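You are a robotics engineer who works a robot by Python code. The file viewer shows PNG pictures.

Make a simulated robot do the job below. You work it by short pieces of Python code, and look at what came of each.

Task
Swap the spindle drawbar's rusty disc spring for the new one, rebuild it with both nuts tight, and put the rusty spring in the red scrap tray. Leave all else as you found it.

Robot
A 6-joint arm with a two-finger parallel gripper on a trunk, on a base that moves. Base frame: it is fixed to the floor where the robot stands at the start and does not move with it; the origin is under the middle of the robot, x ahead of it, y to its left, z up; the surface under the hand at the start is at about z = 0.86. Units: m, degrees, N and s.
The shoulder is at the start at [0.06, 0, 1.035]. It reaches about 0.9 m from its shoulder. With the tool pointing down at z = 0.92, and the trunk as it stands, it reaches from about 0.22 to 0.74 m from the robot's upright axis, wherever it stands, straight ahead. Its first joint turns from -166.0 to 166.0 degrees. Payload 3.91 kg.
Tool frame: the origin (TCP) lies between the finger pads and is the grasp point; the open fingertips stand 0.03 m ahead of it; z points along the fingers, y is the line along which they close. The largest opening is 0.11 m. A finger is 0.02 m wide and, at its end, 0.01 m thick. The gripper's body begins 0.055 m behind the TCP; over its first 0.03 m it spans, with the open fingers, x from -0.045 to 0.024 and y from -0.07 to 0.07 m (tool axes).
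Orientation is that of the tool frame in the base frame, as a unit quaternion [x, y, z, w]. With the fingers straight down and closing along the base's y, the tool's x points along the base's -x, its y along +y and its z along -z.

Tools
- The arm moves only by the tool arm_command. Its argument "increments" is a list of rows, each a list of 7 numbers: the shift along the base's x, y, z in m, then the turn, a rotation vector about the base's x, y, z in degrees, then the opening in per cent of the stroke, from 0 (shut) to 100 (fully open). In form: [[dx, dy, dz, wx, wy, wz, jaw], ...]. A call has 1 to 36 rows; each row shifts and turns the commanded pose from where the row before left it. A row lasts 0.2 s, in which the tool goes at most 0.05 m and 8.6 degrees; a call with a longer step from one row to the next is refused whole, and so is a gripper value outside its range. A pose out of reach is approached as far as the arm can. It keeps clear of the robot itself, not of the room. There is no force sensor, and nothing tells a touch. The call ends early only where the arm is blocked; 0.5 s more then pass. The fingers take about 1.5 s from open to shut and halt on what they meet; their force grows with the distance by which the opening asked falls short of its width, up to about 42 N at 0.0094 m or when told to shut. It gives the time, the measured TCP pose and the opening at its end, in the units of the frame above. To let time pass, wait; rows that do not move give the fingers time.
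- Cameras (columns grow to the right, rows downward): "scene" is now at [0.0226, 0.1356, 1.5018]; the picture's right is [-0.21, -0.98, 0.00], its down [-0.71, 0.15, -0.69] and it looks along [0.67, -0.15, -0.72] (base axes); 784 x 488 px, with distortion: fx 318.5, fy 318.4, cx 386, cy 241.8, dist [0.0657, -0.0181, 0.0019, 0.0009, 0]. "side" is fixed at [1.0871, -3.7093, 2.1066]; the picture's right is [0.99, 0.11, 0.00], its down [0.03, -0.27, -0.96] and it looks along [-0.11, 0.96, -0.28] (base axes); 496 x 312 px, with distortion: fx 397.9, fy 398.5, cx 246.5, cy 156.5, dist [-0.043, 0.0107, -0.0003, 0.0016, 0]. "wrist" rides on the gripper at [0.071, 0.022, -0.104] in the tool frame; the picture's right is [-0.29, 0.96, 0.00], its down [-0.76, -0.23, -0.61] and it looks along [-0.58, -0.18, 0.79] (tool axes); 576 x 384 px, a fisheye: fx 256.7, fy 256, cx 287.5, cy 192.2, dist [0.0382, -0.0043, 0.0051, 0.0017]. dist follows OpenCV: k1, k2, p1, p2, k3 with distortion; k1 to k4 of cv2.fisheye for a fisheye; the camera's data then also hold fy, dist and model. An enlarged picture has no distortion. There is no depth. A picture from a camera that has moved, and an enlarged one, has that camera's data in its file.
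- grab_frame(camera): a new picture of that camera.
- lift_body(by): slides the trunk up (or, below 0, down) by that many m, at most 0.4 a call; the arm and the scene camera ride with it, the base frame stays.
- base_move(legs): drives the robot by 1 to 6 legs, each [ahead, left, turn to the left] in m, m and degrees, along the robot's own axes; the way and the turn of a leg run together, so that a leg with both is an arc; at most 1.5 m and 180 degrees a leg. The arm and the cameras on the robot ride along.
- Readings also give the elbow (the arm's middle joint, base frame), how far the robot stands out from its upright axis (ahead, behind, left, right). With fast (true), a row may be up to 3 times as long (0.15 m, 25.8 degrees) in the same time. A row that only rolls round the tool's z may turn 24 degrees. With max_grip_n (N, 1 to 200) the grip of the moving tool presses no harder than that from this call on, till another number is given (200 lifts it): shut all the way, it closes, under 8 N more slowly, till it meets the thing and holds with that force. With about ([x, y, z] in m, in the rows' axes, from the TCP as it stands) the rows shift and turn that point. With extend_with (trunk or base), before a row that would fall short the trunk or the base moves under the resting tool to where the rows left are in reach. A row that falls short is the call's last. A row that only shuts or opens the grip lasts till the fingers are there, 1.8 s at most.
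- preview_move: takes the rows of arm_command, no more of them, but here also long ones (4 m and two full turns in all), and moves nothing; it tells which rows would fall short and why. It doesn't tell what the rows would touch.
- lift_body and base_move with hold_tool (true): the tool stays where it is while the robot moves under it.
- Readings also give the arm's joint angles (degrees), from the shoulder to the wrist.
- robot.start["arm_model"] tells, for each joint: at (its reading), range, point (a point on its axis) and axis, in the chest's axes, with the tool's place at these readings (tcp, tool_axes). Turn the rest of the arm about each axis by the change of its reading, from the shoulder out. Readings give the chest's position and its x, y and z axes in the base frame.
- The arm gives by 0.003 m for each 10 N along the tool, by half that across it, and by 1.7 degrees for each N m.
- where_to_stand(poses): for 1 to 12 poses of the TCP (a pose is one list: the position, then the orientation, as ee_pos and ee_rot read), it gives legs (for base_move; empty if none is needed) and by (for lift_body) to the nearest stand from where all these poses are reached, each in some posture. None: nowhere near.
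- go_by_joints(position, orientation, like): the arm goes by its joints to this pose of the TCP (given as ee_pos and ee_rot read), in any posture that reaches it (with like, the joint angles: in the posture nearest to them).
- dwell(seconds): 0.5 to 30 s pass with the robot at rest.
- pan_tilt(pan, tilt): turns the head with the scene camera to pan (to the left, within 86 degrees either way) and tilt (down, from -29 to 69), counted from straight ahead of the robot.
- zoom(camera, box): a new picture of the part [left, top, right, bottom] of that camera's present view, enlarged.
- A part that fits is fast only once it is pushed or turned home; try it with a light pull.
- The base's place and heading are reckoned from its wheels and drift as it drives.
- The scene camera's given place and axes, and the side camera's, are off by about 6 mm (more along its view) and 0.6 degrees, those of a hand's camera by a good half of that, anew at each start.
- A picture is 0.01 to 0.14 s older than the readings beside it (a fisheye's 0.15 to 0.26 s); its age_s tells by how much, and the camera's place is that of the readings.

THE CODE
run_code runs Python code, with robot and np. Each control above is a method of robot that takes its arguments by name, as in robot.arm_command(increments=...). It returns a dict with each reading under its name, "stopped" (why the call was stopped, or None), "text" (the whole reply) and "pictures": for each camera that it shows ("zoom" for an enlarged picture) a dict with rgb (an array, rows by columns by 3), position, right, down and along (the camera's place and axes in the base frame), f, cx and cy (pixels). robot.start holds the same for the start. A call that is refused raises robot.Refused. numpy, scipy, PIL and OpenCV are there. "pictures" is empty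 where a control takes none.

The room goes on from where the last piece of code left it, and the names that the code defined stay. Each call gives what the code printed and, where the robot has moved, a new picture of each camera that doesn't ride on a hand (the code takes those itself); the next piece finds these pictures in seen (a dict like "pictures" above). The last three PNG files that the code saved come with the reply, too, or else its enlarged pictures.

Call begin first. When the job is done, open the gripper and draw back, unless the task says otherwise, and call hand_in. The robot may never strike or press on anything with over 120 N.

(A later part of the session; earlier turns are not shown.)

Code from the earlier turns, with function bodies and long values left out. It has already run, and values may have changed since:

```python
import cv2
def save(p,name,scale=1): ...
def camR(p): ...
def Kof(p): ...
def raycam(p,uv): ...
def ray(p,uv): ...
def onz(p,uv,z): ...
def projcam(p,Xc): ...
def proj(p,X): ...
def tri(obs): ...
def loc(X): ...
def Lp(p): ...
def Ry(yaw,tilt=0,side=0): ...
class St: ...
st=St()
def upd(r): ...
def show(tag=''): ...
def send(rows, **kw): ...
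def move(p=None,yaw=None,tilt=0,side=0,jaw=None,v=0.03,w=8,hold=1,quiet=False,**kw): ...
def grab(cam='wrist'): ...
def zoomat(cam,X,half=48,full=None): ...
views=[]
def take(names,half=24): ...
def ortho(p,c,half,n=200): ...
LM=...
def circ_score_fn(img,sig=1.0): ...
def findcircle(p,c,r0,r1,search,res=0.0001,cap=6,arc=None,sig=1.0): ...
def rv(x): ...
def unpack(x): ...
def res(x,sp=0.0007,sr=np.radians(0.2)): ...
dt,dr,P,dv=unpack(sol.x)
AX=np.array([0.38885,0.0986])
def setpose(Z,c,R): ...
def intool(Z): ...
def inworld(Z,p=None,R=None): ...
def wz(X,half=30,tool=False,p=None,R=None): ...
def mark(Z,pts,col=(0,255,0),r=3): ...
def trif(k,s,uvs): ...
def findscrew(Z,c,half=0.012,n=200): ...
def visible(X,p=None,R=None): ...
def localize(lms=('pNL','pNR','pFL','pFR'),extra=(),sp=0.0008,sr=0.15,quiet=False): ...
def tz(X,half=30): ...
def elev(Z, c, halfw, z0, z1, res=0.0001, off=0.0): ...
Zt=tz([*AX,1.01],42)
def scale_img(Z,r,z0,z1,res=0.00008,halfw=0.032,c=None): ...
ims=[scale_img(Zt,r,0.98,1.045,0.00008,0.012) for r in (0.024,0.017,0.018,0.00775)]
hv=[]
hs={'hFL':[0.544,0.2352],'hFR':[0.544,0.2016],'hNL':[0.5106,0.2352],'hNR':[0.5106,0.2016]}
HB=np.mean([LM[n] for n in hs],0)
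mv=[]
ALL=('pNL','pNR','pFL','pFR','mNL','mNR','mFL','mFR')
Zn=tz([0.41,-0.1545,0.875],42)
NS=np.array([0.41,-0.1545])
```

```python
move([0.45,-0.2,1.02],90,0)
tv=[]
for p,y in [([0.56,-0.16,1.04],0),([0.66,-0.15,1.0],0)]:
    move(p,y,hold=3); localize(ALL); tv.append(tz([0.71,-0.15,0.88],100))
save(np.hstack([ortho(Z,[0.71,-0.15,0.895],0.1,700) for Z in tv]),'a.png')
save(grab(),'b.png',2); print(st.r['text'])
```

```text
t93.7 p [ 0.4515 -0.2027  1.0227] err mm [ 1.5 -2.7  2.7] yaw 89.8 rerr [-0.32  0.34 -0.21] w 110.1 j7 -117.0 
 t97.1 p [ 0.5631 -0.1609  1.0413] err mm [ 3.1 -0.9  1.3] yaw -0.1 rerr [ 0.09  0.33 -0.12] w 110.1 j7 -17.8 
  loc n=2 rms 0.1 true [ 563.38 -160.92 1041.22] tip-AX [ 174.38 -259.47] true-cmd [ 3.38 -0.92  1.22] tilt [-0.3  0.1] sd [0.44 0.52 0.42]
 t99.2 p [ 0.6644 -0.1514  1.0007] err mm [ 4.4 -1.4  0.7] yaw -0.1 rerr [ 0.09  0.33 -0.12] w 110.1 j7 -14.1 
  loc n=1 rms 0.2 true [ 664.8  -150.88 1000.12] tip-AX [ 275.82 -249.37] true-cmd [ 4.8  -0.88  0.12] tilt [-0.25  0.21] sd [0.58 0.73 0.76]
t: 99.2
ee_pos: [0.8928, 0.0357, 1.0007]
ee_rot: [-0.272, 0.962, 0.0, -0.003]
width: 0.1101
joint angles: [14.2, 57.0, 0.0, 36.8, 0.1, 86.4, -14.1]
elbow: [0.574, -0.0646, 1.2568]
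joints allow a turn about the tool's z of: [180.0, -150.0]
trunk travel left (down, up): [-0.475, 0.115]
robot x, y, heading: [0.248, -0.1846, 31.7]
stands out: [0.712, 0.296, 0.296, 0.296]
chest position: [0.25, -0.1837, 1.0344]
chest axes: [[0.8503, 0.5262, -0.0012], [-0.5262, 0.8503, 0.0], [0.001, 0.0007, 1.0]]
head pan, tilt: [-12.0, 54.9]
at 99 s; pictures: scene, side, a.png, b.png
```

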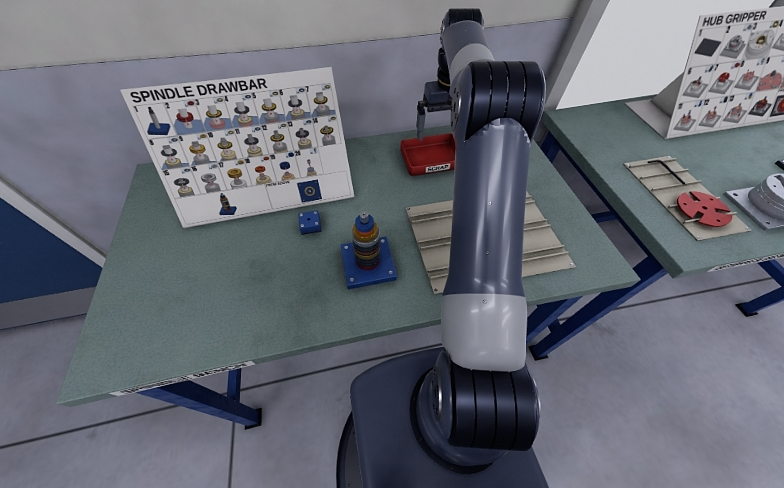

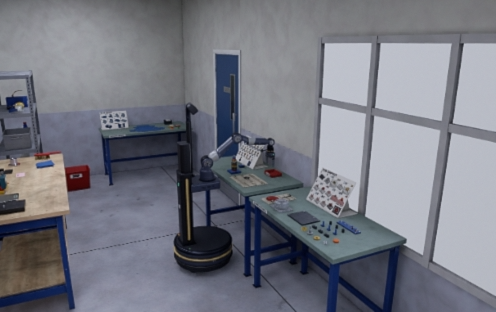

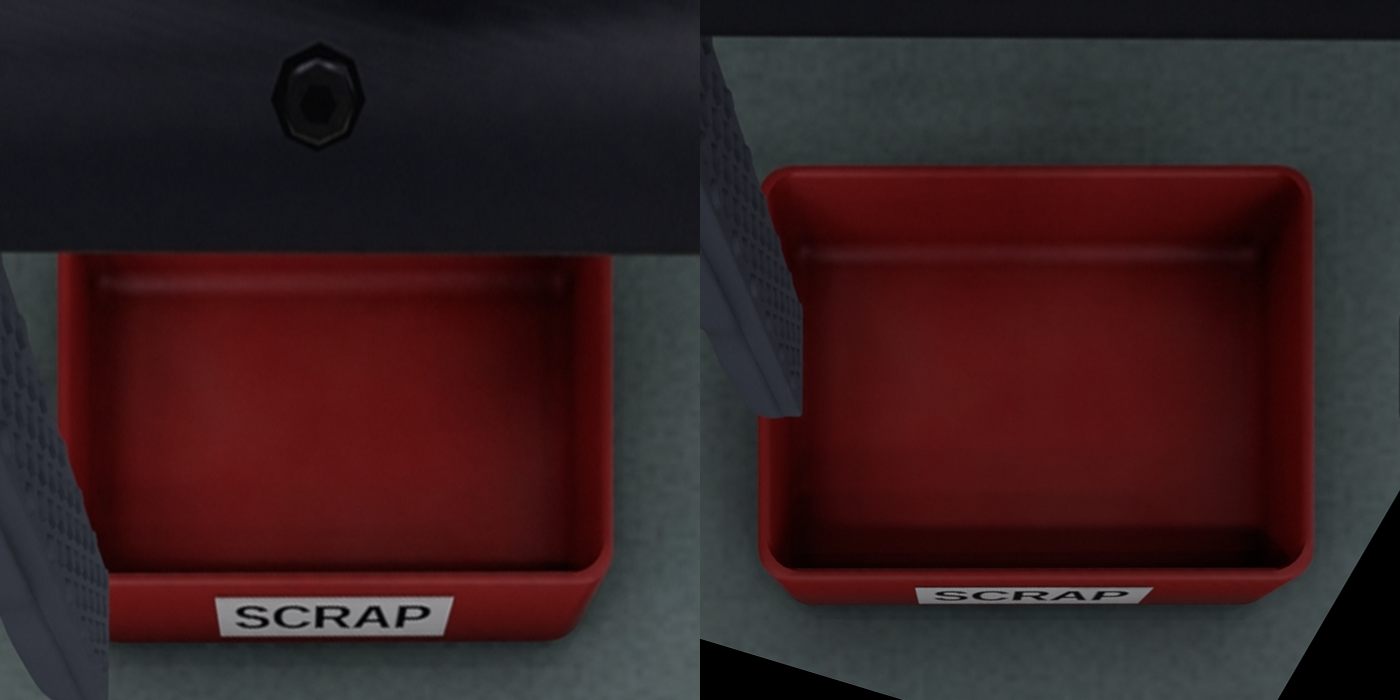

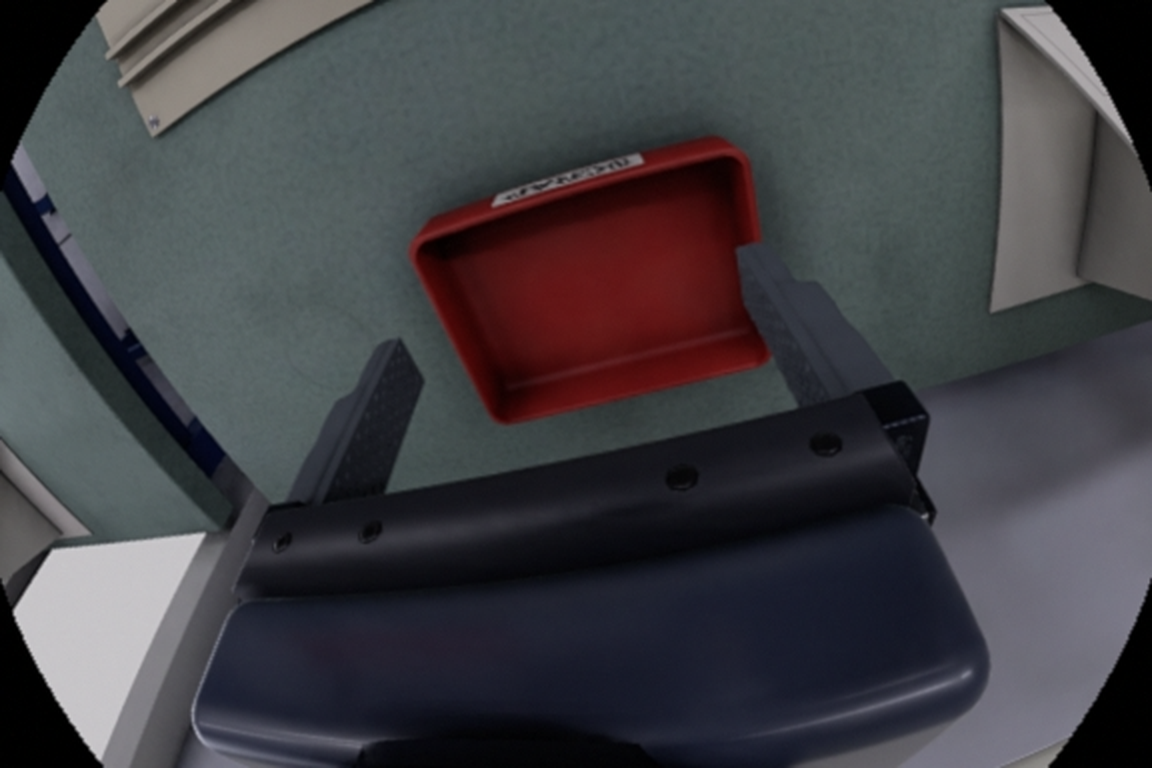

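```python
v=views[14]; Wm=inworld(v['W'],v['p']+dv[14,:3],rv(dv[14,3:])@v['R'])
im=ortho(Wm,[0.41,-0.19,0.873],0.18,900)
for x in np.arange(0.28,0.56,0.01):
    y=int(round(449.5-(x-0.41)/0.0004)); cv2.line(im,(120,y),(140,y),(0,255,0),1); cv2.putText(im,'%.2f'%x,(142,y+4),0,0.4,(0,255,0))
save(im,'a.png')
J=lambda w_: float(np.clip(w_/0.11*100,0,100))
def nudge(d=(0,0,0),rot=(0,0,0),hold=2,jaw=None,n=1,**kw):
    jaw=st.jaw if jaw is None else jaw
    send([[*(np.array(d)/n),*(np.array(rot)/n),jaw]]*n+[[0,0,0,0,0,0,jaw]]*hold,**kw)
def servo(tip,lms=('pNL','pNR','pFL','pFR'),tol=0.0003,it=4,extra=None,off=np.zeros(3),tolz=None,gain=1.0,quiet=False):
    tip=np.array(tip,float); tolz=tolz or tol
    for k in range(it+1):
        localize(lms,extra=extra() if extra else (),quiet=True)
        e=tip-(st.tip+st.tR@off)
        if not quiet: print('  servo n=%d err'%st.nl,np.round(e*1e3,2),'tilt',np.round(np.degrees(st.tR[:2,2]),2))
        if (np.abs(e[:2]).max()<tol and abs(e[2])<tolz) or k==it: break
        nudge(e*gain)
    return e
move([0.55,-0.1,1.11],0)
move([AX[0]-0.001,AX[1]+0.001,1.09],0,jaw=J(0.04),hold=3)
servo([*AX,1.06])
```

```text
t101.0 p [ 0.5516 -0.1031  1.1105] err mm [ 1.6 -3.1  0.5] yaw -0.1 rerr [ 0.06  0.22 -0.12] w 110.1 j7 -11.8 
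 t104.2 p [0.3906 0.1004 1.0918] err mm [2.8 0.8 1.8] yaw -0.1 rerr [ 0.14  0.08 -0.12] w 40.8 j7 16.6 
  servo n=3 err [-1.05 -1.3  -3.  ] tilt [-0.14  0.1 ]
  servo n=3 err [-1.21 -0.44  0.99] tilt [-0.09  0.03]
  servo n=3 err [-0.11  0.23 -0.1 ] tilt [-0.04  0.21]
at 106 s; pictures: scene, side, a.png
```

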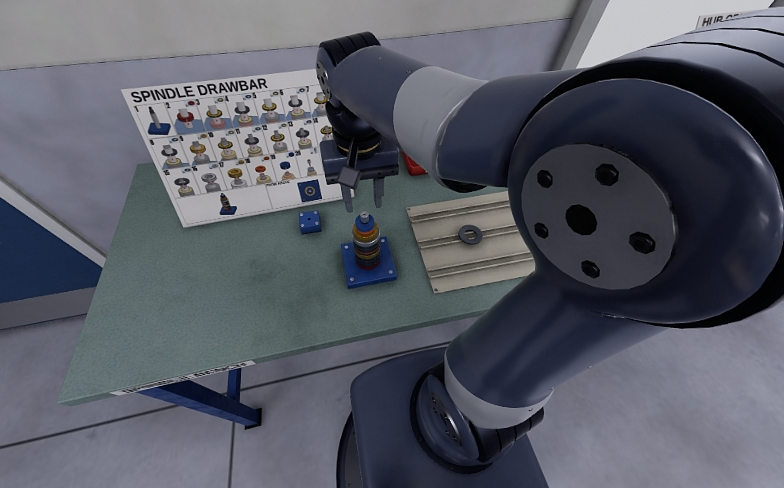

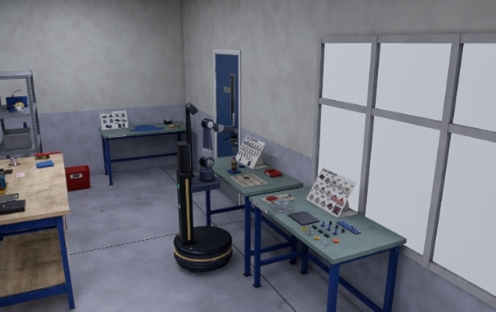

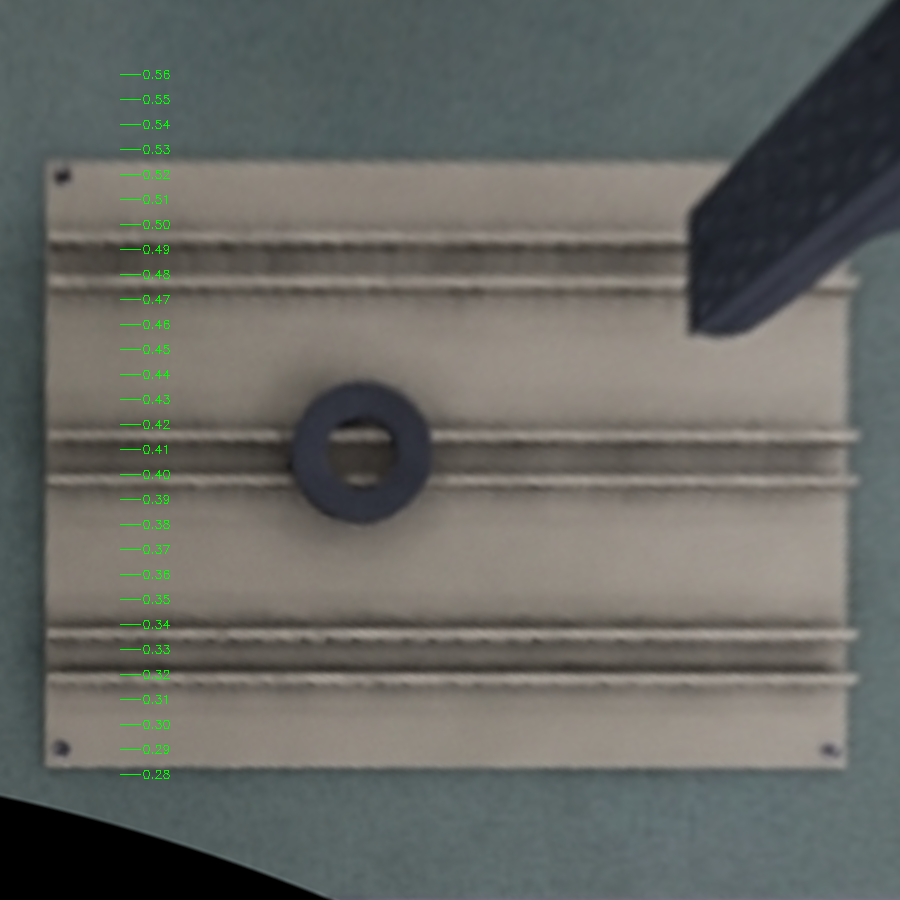

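```python
def look(X=None,half=40,name=None,scale=1.6):
    X=st.tip if X is None else X
    Z=tz(X,half); 
    if name: save(Z,name,scale)
    return Z
def sz(X,half=26):
    # scene zoom
    return zoomat('scene',X,half)
nudge([0,0,-0.036],n=3,jaw=J(0.03))
servo([*AX,1.0245])
Za=look([*AX,1.03],30)
nudge(jaw=0,hold=2,max_grip_n=20); show('gripped'); localize()
Zb=look([*AX,1.03],30)
nudge([0,0,0.004],n=2); show('pull'); localize()
Zc=look([*AX,1.03],30)
save(np.hstack([z['rgb'][::-1,::-1] for z in (Za,Zb,Zc)]),'a.png')
save(sz([*AX,1.02],36),'b.png',1.5)
```

```text
servo n=3 err [0.02 0.54 2.62] tilt [-0.06  0.15]
  servo n=3 err [-0.02  1.13 -0.39] tilt [-0.06  0.17]
  servo n=3 err [ 0.37 -0.95 -0.02] tilt [-0.08  0.12]
  servo n=3 err [ 0.15  0.52 -0.65] tilt [-0.17  0.12]
  servo n=3 err [-0.12 -0.75  0.09] tilt [-0.04  0.11]
gripped t111.6 p [0.389  0.0992 1.0536] err mm [2.9 0.1 0. ] yaw -0.1 rerr [-0.11  0.03 -0.12] w 14.3 j7 16.7 
  loc n=3 rms 0.5 true [ 389.22   98.86 1054.11] tip-AX [0.34 0.17] true-cmd [ 3.11 -0.24  0.56] tilt [-0.06 -0.16] sd [0.36 0.39 0.25]
pull t112.5 p [0.3892 0.0973 1.058 ] err mm [ 3.1 -1.8  0.4] yaw -0.1 rerr [-0.08  0.14 -0.12] w 14.3 j7 16.6 
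  loc n=3 rms 0.2 true [ 389.26   98.27 1056.55] tip-AX [ 0.35 -0.31] true-cmd [ 3.15 -0.82 -1.  ] tilt [-0.12  0.03] sd [0.36 0.44 0.24]
at 113 s; pictures: scene, side, a.png, b.png
```

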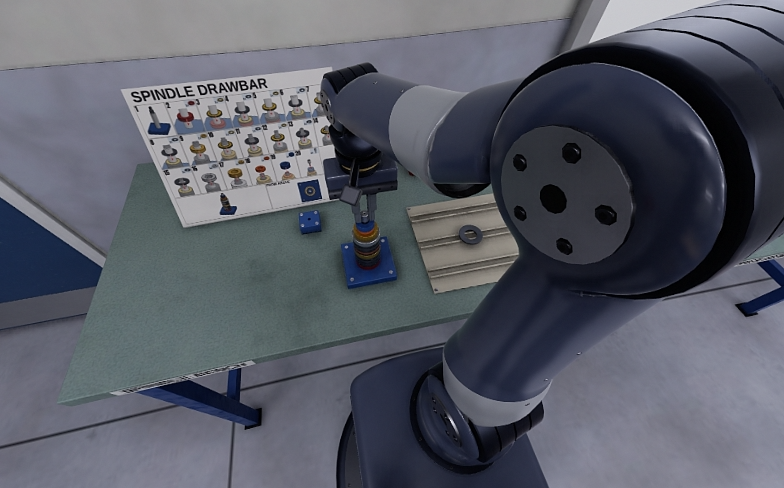

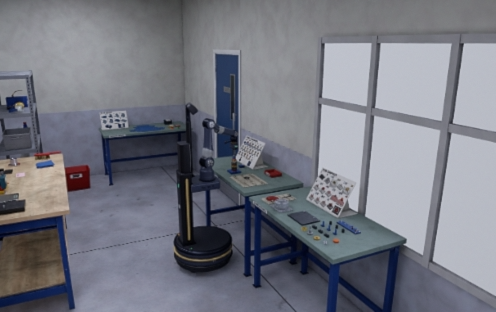

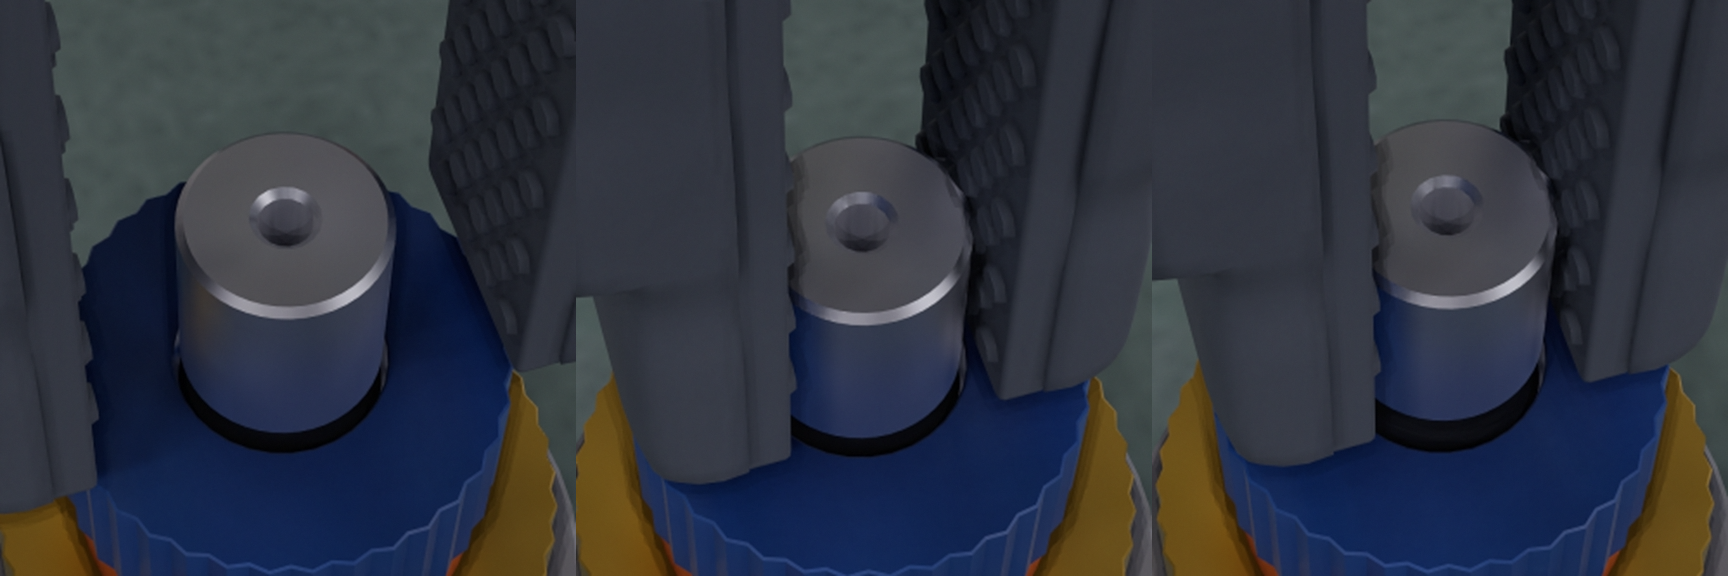

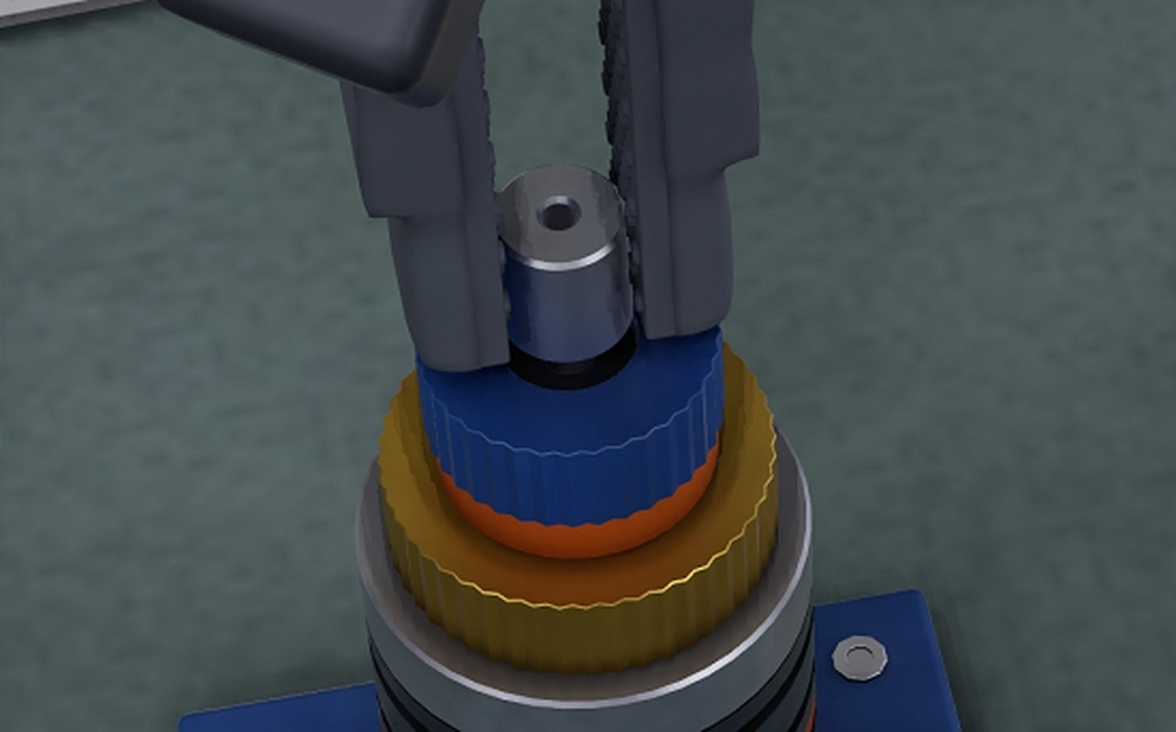

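```python
nudge([0,0,0.012],n=4); show(); localize(); Za=look([*AX,1.03],30)
nudge([0,0,0.03],n=6); show(); localize(); Zb=look([*AX,1.045],45)
save(np.hstack([z['rgb'][::-1,::-1] for z in (Za,Zb)]),'a.png')
save(sz([*AX,1.045],40),'b.png',1.5)
```

```text
t113.8 p [0.3894 0.0992 1.0699] err mm [3.3 0.1 0.3] yaw -0.1 rerr [-0.22  0.06 -0.12] w 14.3 j7 16.8 
  loc n=3 rms 0.1 true [ 389.42   99.39 1070.03] tip-AX [0.53 0.69] true-cmd [3.32 0.29 0.48] tilt [-0.07 -0.19] sd [0.38 0.41 0.24]
 t115.7 p [0.3888 0.0992 1.1015] err mm [2.7 0.1 1.9] yaw -0.1 rerr [-0.22  0.06 -0.12] w 14.3 j7 16.7 
  loc n=3 rms 0.4 true [ 388.96   98.78 1100.68] tip-AX [0.07 0.04] true-cmd [ 2.86 -0.31  1.13] tilt [-0.08 -0.27] sd [0.44 0.47 0.27]
at 116 s; pictures: scene, side, a.png, b.png
```

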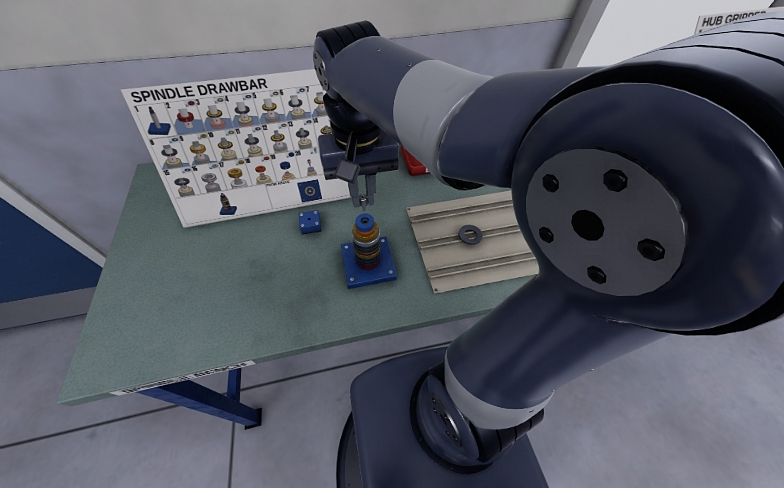

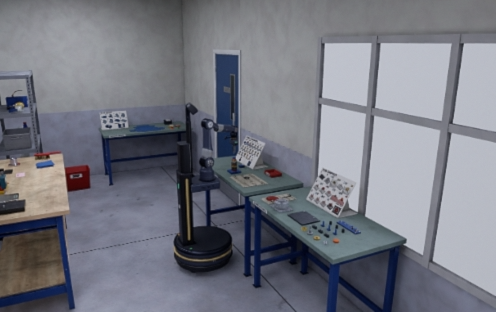

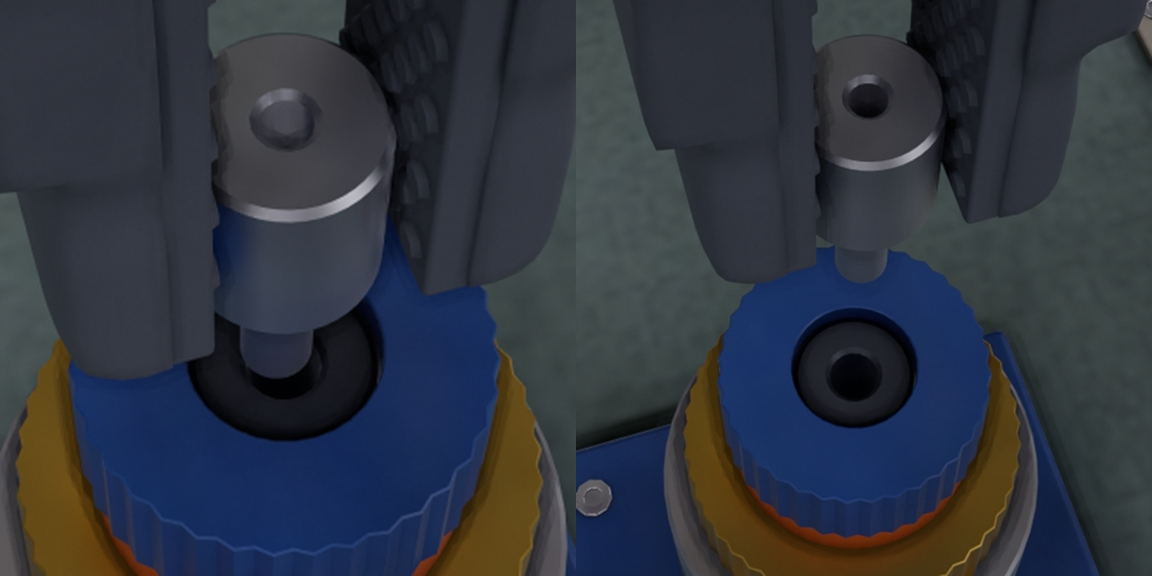

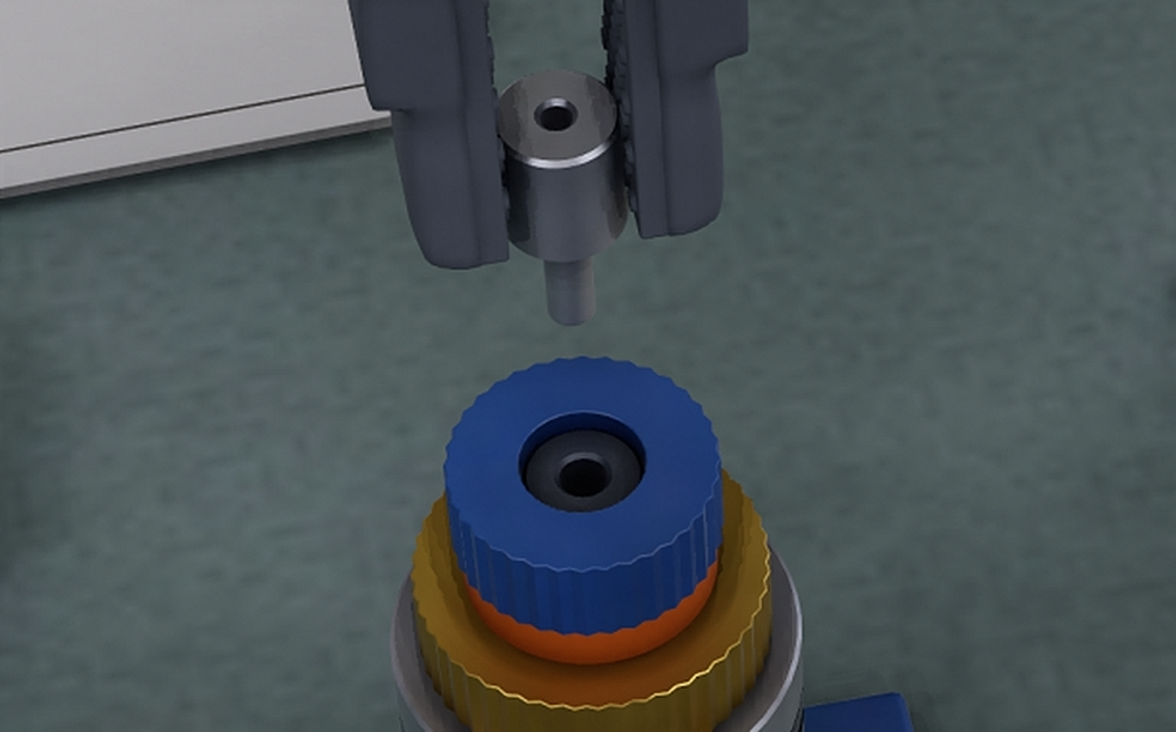

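```python
Z=tz([*AX,1.06],24); print(st.tip)
ia=scale_img(Z,0.003,1.035,1.095,0.00008,0.014,c=st.tip[:2])
HL=('hFL','hFR','hNL','hNR','pFL','pFR','pNL')
move([HB[0]-0.003,HB[1]+0.002,1.10],0)
move([HB[0]-0.003,HB[1]+0.002,0.955],0,hold=2)
localize(HL); print(st.tip-HB)
Z=look([*HB[:2],0.905],40)
save(ia,'a.png'); save(Z['rgb'][::-1,::-1],'b.png',1.6)
```

```text
[0.3889 0.0986 1.0707]
 t117.7 p [0.531  0.2202 1.102 ] err mm [ 5.2 -0.1  2. ] yaw -0.0 rerr [ 0.06  0.22 -0.01] w 14.3 j7 25.0 
 t119.1 p [0.5273 0.2196 0.9566] err mm [ 1.5 -0.7  1.6] yaw -0.0 rerr [ 0.03  0.11 -0.01] w 14.3 j7 25.0 
  loc n=4 rms 0.2 true [528.62 219.3  956.45] tip-AX [139.75 120.74] true-cmd [ 2.83 -0.98  1.45] tilt [-0.05  0.08] sd [0.22 0.11 0.27]
[-0.0002  0.0011  0.0398]
at 119 s; pictures: scene, side, a.png, b.png
```

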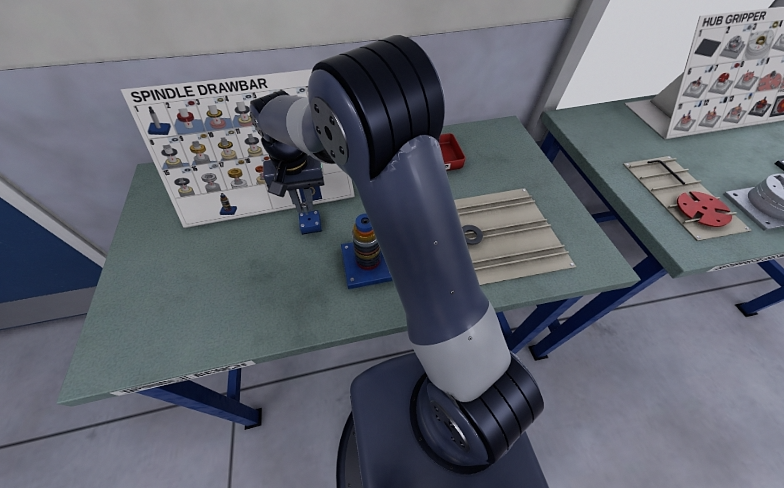

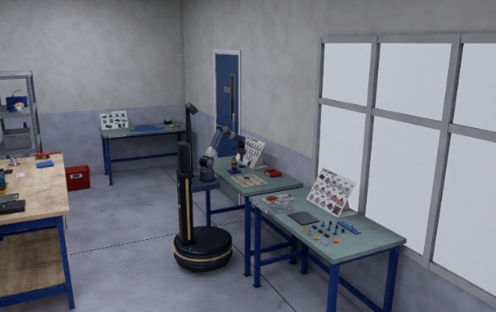

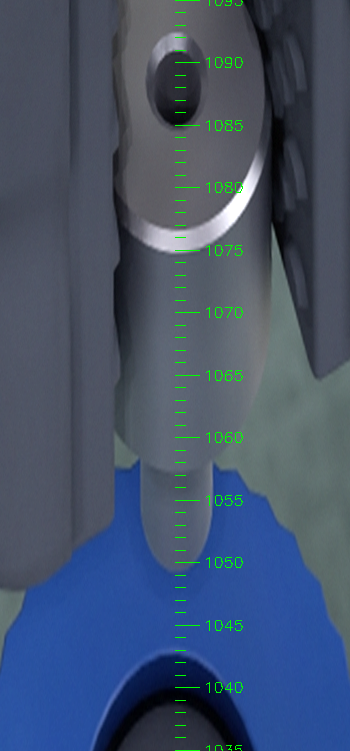

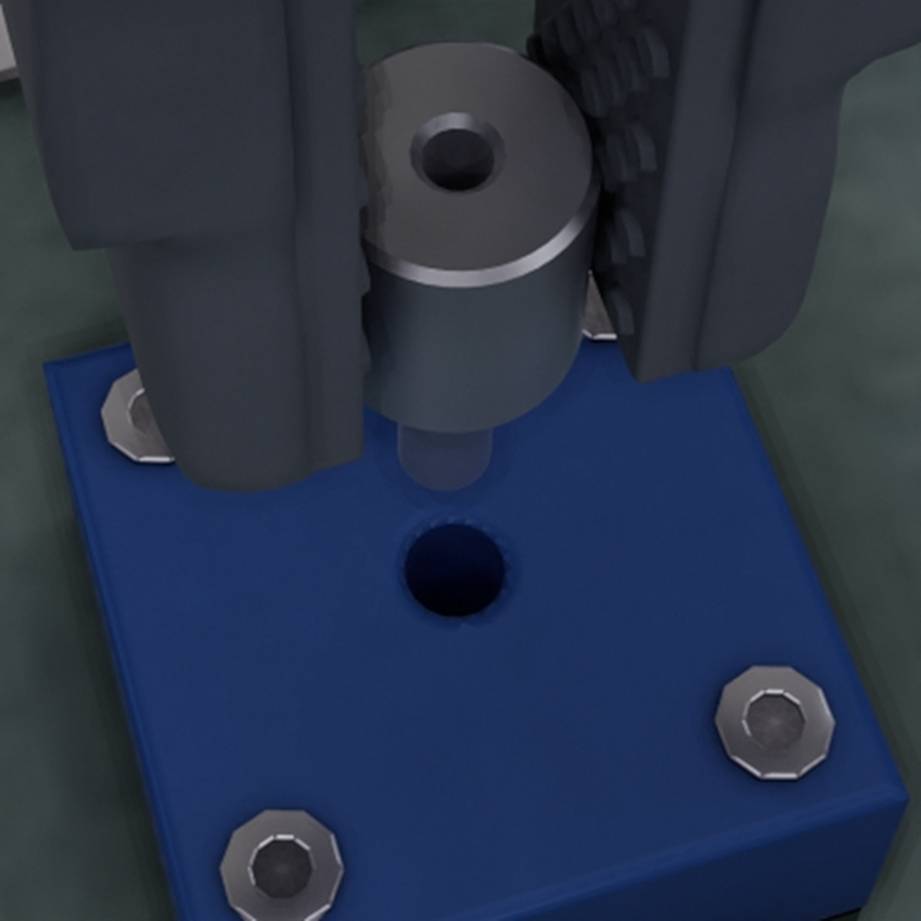

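```python
nudge([0.0002,-0.001,-0.015],n=3)
servo([*HB[:2],0.9105],HL,tol=0.0004,tolz=0.001,gain=0.7,it=5)
Za=look([*HB[:2],0.9],34)
nudge([0,0,-0.007],n=4); show(); localize(HL); print((st.tip-HB)*1e3)
Zb=look([*HB[:2],0.9],34)
save(np.hstack([z['rgb'][::-1,::-1] for z in (Za,Zb)]),'a.png',1.3)
```

```text
servo n=4 err [-0.42 -1.57 -0.69] tilt [-0.18  0.08]
  servo n=4 err [-0.33 -1.11 -0.29] tilt [-0.22  0.1 ]
  servo n=4 err [0.31 0.96 0.11] tilt [-0.2   0.11]
  servo n=4 err [0.16 0.86 0.07] tilt [-0.19  0.1 ]
  servo n=4 err [ 0.32 -0.52 -0.03] tilt [-0.2   0.09]
  servo n=4 err [1.07 0.07 1.17] tilt [-0.26  0.06]
 t125.0 p [0.5304 0.2178 0.9329] err mm [ 4.4 -0.5  0.5] yaw -0.0 rerr [ 0.06  0.22 -0.01] w 14.3 j7 24.8 
  loc n=4 rms 1.0 true [529.58 217.86 933.12] tip-AX [140.58 119.31] true-cmd [ 3.56 -0.47  0.71] tilt [-0.3  0.1] sd [0.18 0.1  0.28]
[ 0.6281 -0.3777 16.4921]
at 125 s; pictures: scene, side, a.png
```

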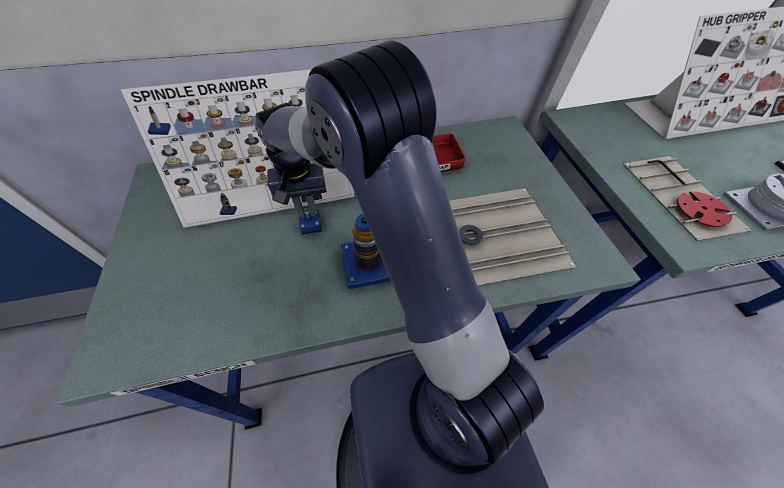

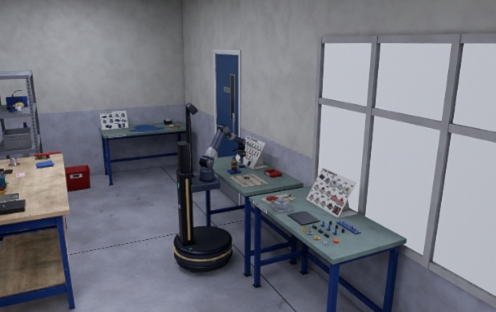

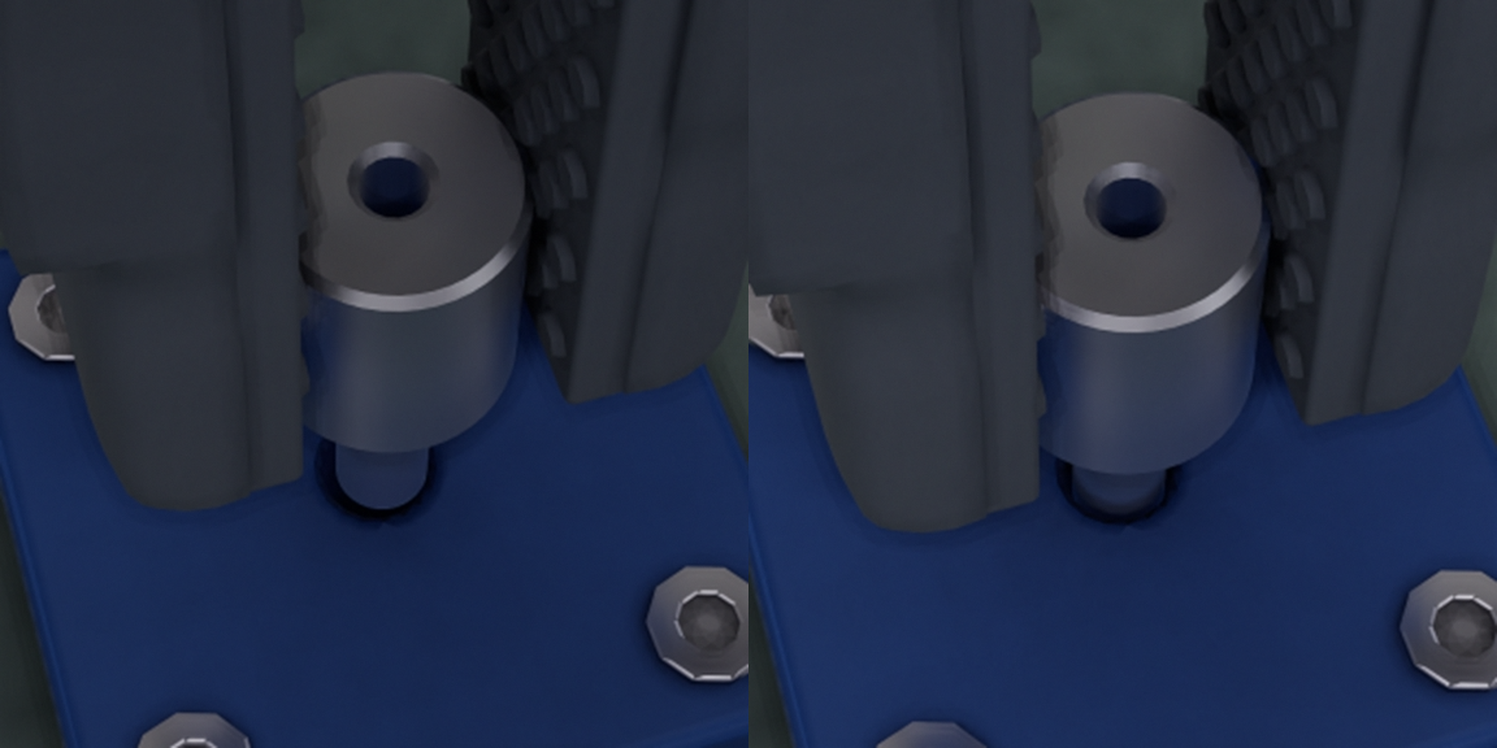

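```python
nudge([-0.0004,0,-0.0065],n=4); show(); localize(HL); print((st.tip-HB)*1e3)
Za=look([*HB[:2],0.9],34)
nudge(jaw=J(0.03),hold=2); show(); localize(HL)
Zb=look([*HB[:2],0.9],34)
nudge([0,0,0.04],n=3); localize(HL); Zc=look([*HB[:2],0.9],24)
ic=scale_img(Zc,0.00775,0.875,0.925,0.0000868,0.02,c=HB[:2])
save(np.hstack([z['rgb'][::-1,::-1] for z in (Za,Zb)]+[ic[:576]]),'a.png',1.1)
```

```text
t127.0 p [0.5278 0.2183 0.9261] err mm [2.2 0.  0.2] yaw -0.2 rerr [ 0.08 -0.14 -0.23] w 14.3 j7 25.0 
  loc n=3 rms 0.3 true [528.5  218.44 927.89] tip-AX [139.68 119.87] true-cmd [2.88 0.11 1.97] tilt [0.06 0.06] sd [0.19 0.12 0.31]
[-0.2684  0.1833 11.2541]
 t127.9 p [0.5266 0.2189 0.9272] err mm [0.9 0.5 1.3] yaw -0.2 rerr [ 0.11 -0.03 -0.23] w 30.3 j7 25.1 
  loc n=4 rms 0.7 true [527.97 218.55 927.65] tip-AX [139.15 119.98] true-cmd [2.35 0.23 1.73] tilt [0.04 0.06] sd [0.16 0.09 0.26]
  loc n=5 rms 0.1 true [526.26 217.64 967.26] tip-AX [137.47 119.06] true-cmd [ 0.64 -0.69  1.34] tilt [0.1  0.04] sd [0.2  0.12 0.21]
at 129 s; pictures: scene, side, a.png
```

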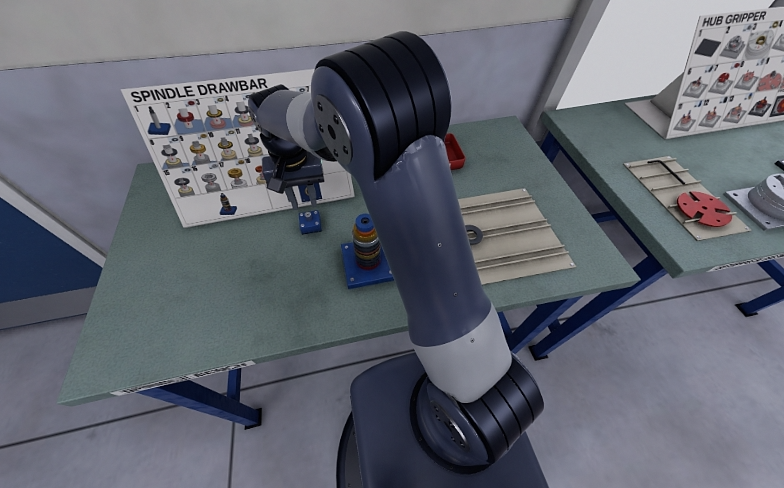

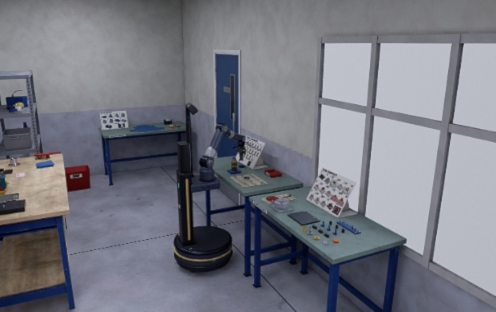

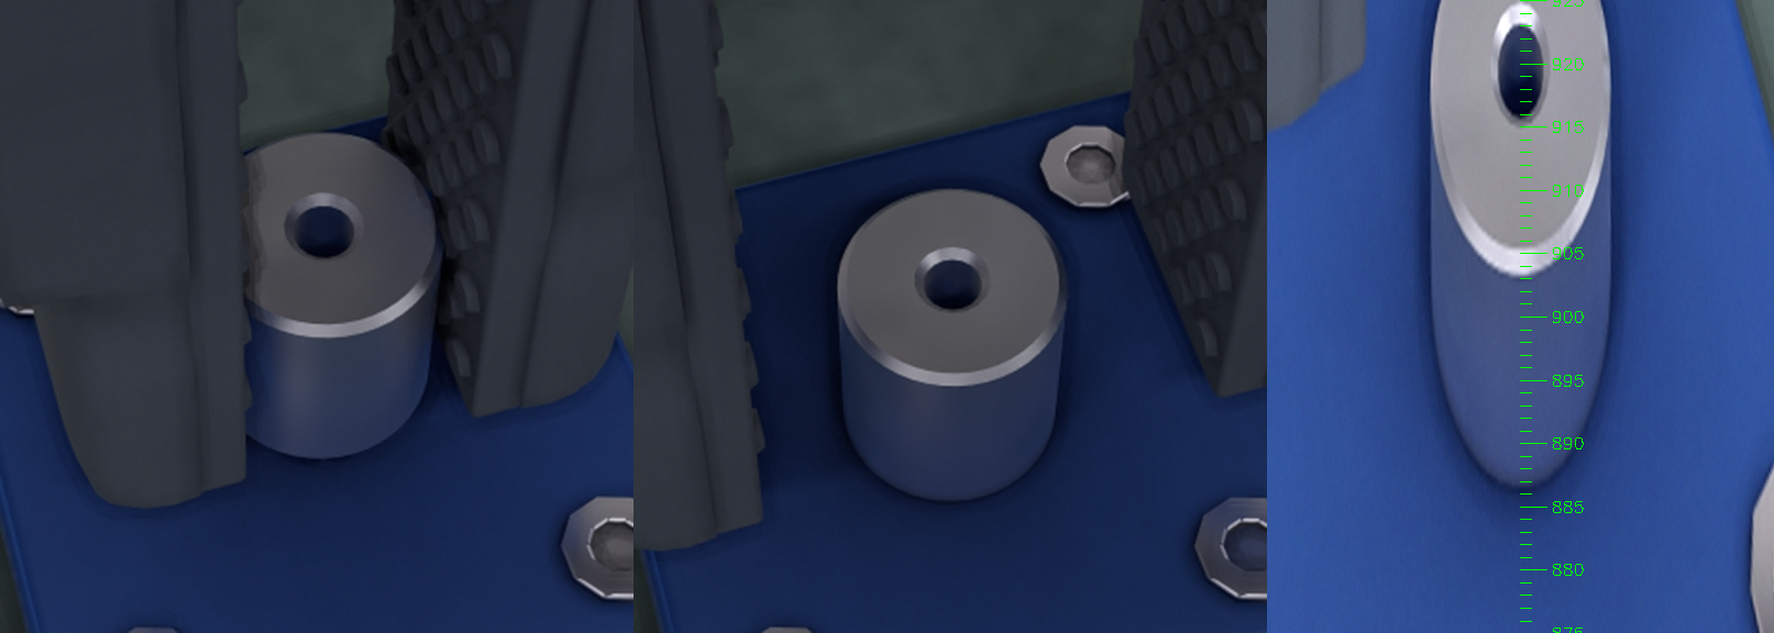

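```python
BIAS=np.array([0.0026,-0.0004,0.0005])   # true minus commanded near the drawbar
def tipto(tip,yaw=None,**kw):
    move(np.array(tip,float)+[0,0,0.03]-BIAS,yaw,**kw)
tipto([*HB[:2],1.06],0,jaw=J(0.055))
tipto([*AX,1.05],0,hold=3); localize()
REF0=tz([*AX,1.005],42)
def axisz(Z,r,zg,dr=0.0004,search=0.003,res=0.0001,arc=None,c=None,cap=4):
    c=AX if c is None else c
    C,r_,s_,d=findcircle(Z,[*c,zg],r-dr,r+dr,search,res=res,arc=arc,cap=cap)
    o=np.array(Z['position']); dd=C-o; t=((c-o[:2])@dd[:2])/(dd[:2]@dd[:2]); X=o+t*dd
    return X[2],r_*t,np.linalg.norm(X[:2]-c),s_,d
o1=axisz(REF0,0.0084,1.019); print('blue bore',o1[:4])
o2=axisz(REF0,0.0033,1.015,search=0.002); print('shaft hole',o2[:4])
save(ortho(REF0,[*AX,1.0188],0.032,900),'a.png')
save(np.hstack([cv2.resize(o1[4],(500,500)),cv2.resize(o2[4],(500,500))]),'b.png')
tipto([*AX,1.03],-140,w=20)
tipto([*AX,1.0075],-140,v=0.01,hold=2)
servo([*AX,1.0075],tol=0.0005,tolz=0.0008,gain=0.7)
save(sz([*AX,1.01],40),'c.png',1.3)
```

```text
t130.6 p [0.5275 0.2196 1.0921] err mm [1.3 0.9 2.6] yaw -0.2 rerr [-0.03 -0.11 -0.23] w 55.3 j7 25.3 
 t133.3 p [0.3889 0.1008 1.0797] err mm [2.6 1.8 0.2] yaw -0.2 rerr [-0.03 -0.11 -0.23] w 55.3 j7 16.9 
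  loc n=3 rms 0.2 true [ 388.06  100.29 1079.41] tip-AX [-0.79  1.65] true-cmd [ 1.81  1.29 -0.09] tilt [ 0.01 -0.09] sd [0.43 0.44 0.25]
blue bore (np.float64(1.0187716498300046), np.float64(0.008266824346745909), np.float64(0.0003705845565563784), np.float64(0.8627317495279143))
shaft hole (np.float64(1.0151768913912111), np.float64(0.0033132616623806495), np.float64(0.0002573202246859121), np.float64(0.6794843452966397))
Traceback (most recent call last):
  File "code29", line 17, in <module>
    tipto([*AX,1.03],-140,w=20)
    ~~~~~^^^^^^^^^^^^^^^^^^^^^^
  File "code29", line 4, in tipto
    move(np.array(tip,float)+[0,0,0.03]-BIAS,yaw,**kw)
    ~~~~^^^^^^^^^^^^^^^^^^^^^^^^^^^^^^^^^^^^^^^^^^^^^^
  File "code9", line 47, in move
    send(rows,**kw)
    ~~~~^^^^^^^^^^^
  File "code9", line 25, in send
    r=robot.arm_command(increments=inc,**kw); upd(r)
Refused: row 1 steps farther than a row can; nothing moved
at 133 s; pictures: scene, side, a.png, b.png
```

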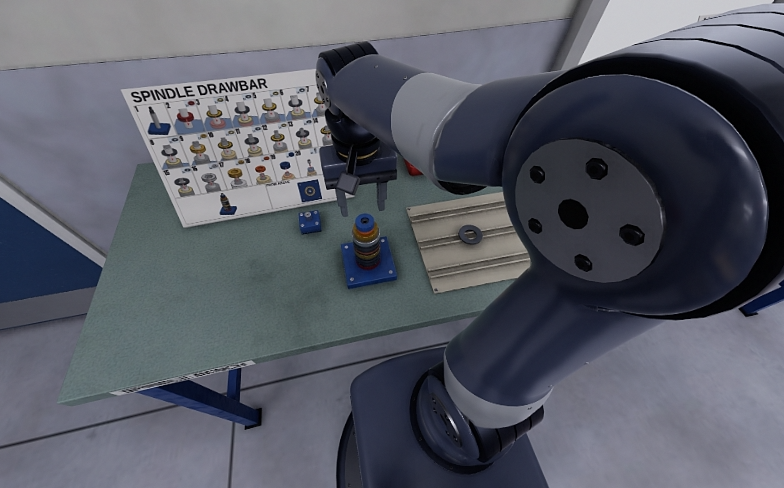

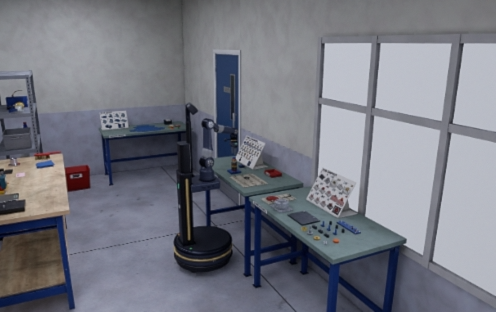

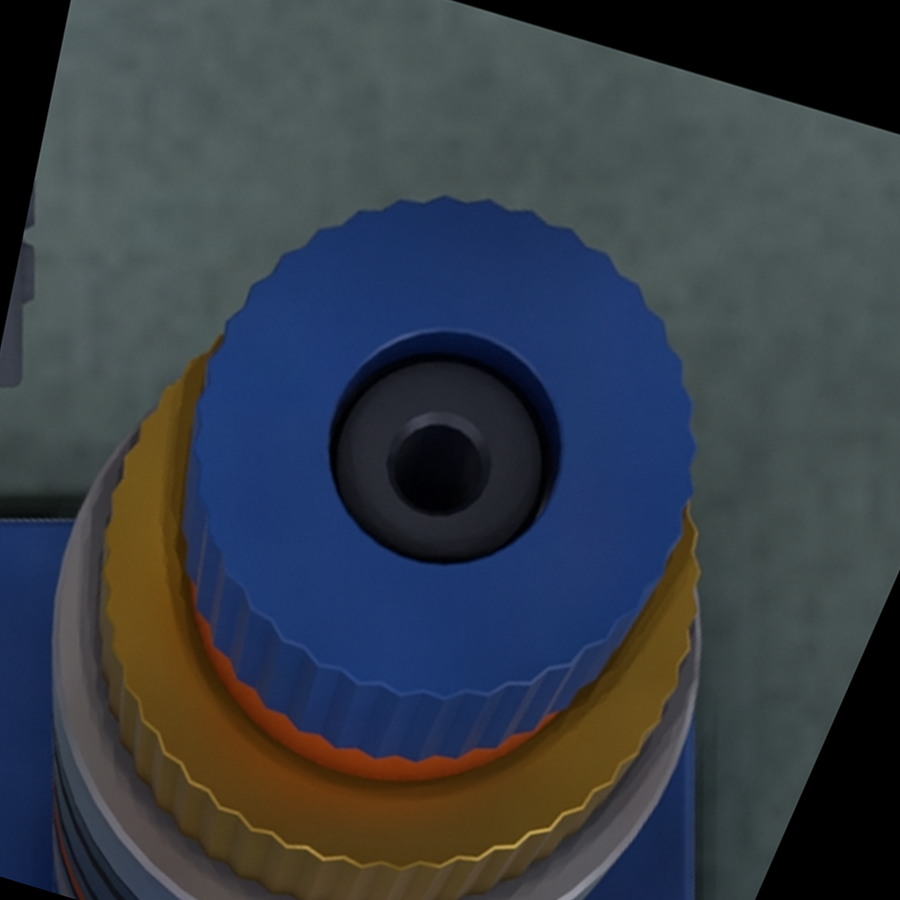

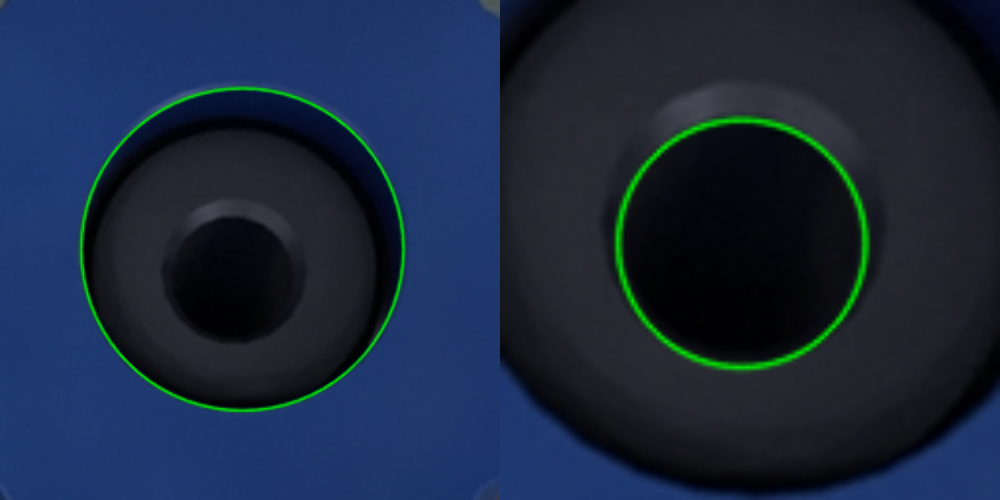

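```python
st.cyaw=0
def roll(dy,dz=0.0,w=20,hold=1,jaw=None,**kw):
    if dz!=0: w=min(w,8.5)
    n=int(np.ceil(abs(dy)/w-1e-9)); jaw=st.jaw if jaw is None else jaw
    ax=-st.cR[:,2]
    send([[0,0,dz/n,*(ax*dy/n),jaw]]*n+[[0,0,0,0,0,0,jaw]]*hold,**kw); st.cyaw+=dy
tipto([*AX,1.03],0)
roll(-140); show()
tipto([*AX,1.0075],-140,v=0.01,hold=2)
servo([*AX,1.0075],tol=0.0005,tolz=0.0008,gain=0.7)
save(sz([*AX,1.01],40),'c.png',1.3)
```

```text
t133.9 p [0.387  0.0984 1.0617] err mm [ 0.8 -0.6  2.2] yaw -0.2 rerr [-0.03 -0.11 -0.23] w 55.3 j7 16.6 
 t135.7 p [0.3878 0.0983 1.06  ] err mm [ 1.6 -0.7  0.5] yaw -140.2 rerr [-0.    0.   -0.18] w 55.3 j7 156.7 
 t136.9 p [0.3877 0.0974 1.0377] err mm [ 1.5 -1.6  0.7] yaw -139.9 rerr [ 0.01 -0.11  0.07] w 55.3 j7 156.4 
  servo n=3 err [ 1.12  0.41 -0.73] tilt [0.14 0.04]
  servo n=3 err [ 0.98  0.7  -0.25] tilt [0.15 0.02]
  servo n=3 err [-0.4   0.3   0.16] tilt [0.12 0.02]
at 138 s; pictures: scene, side, c.png
```

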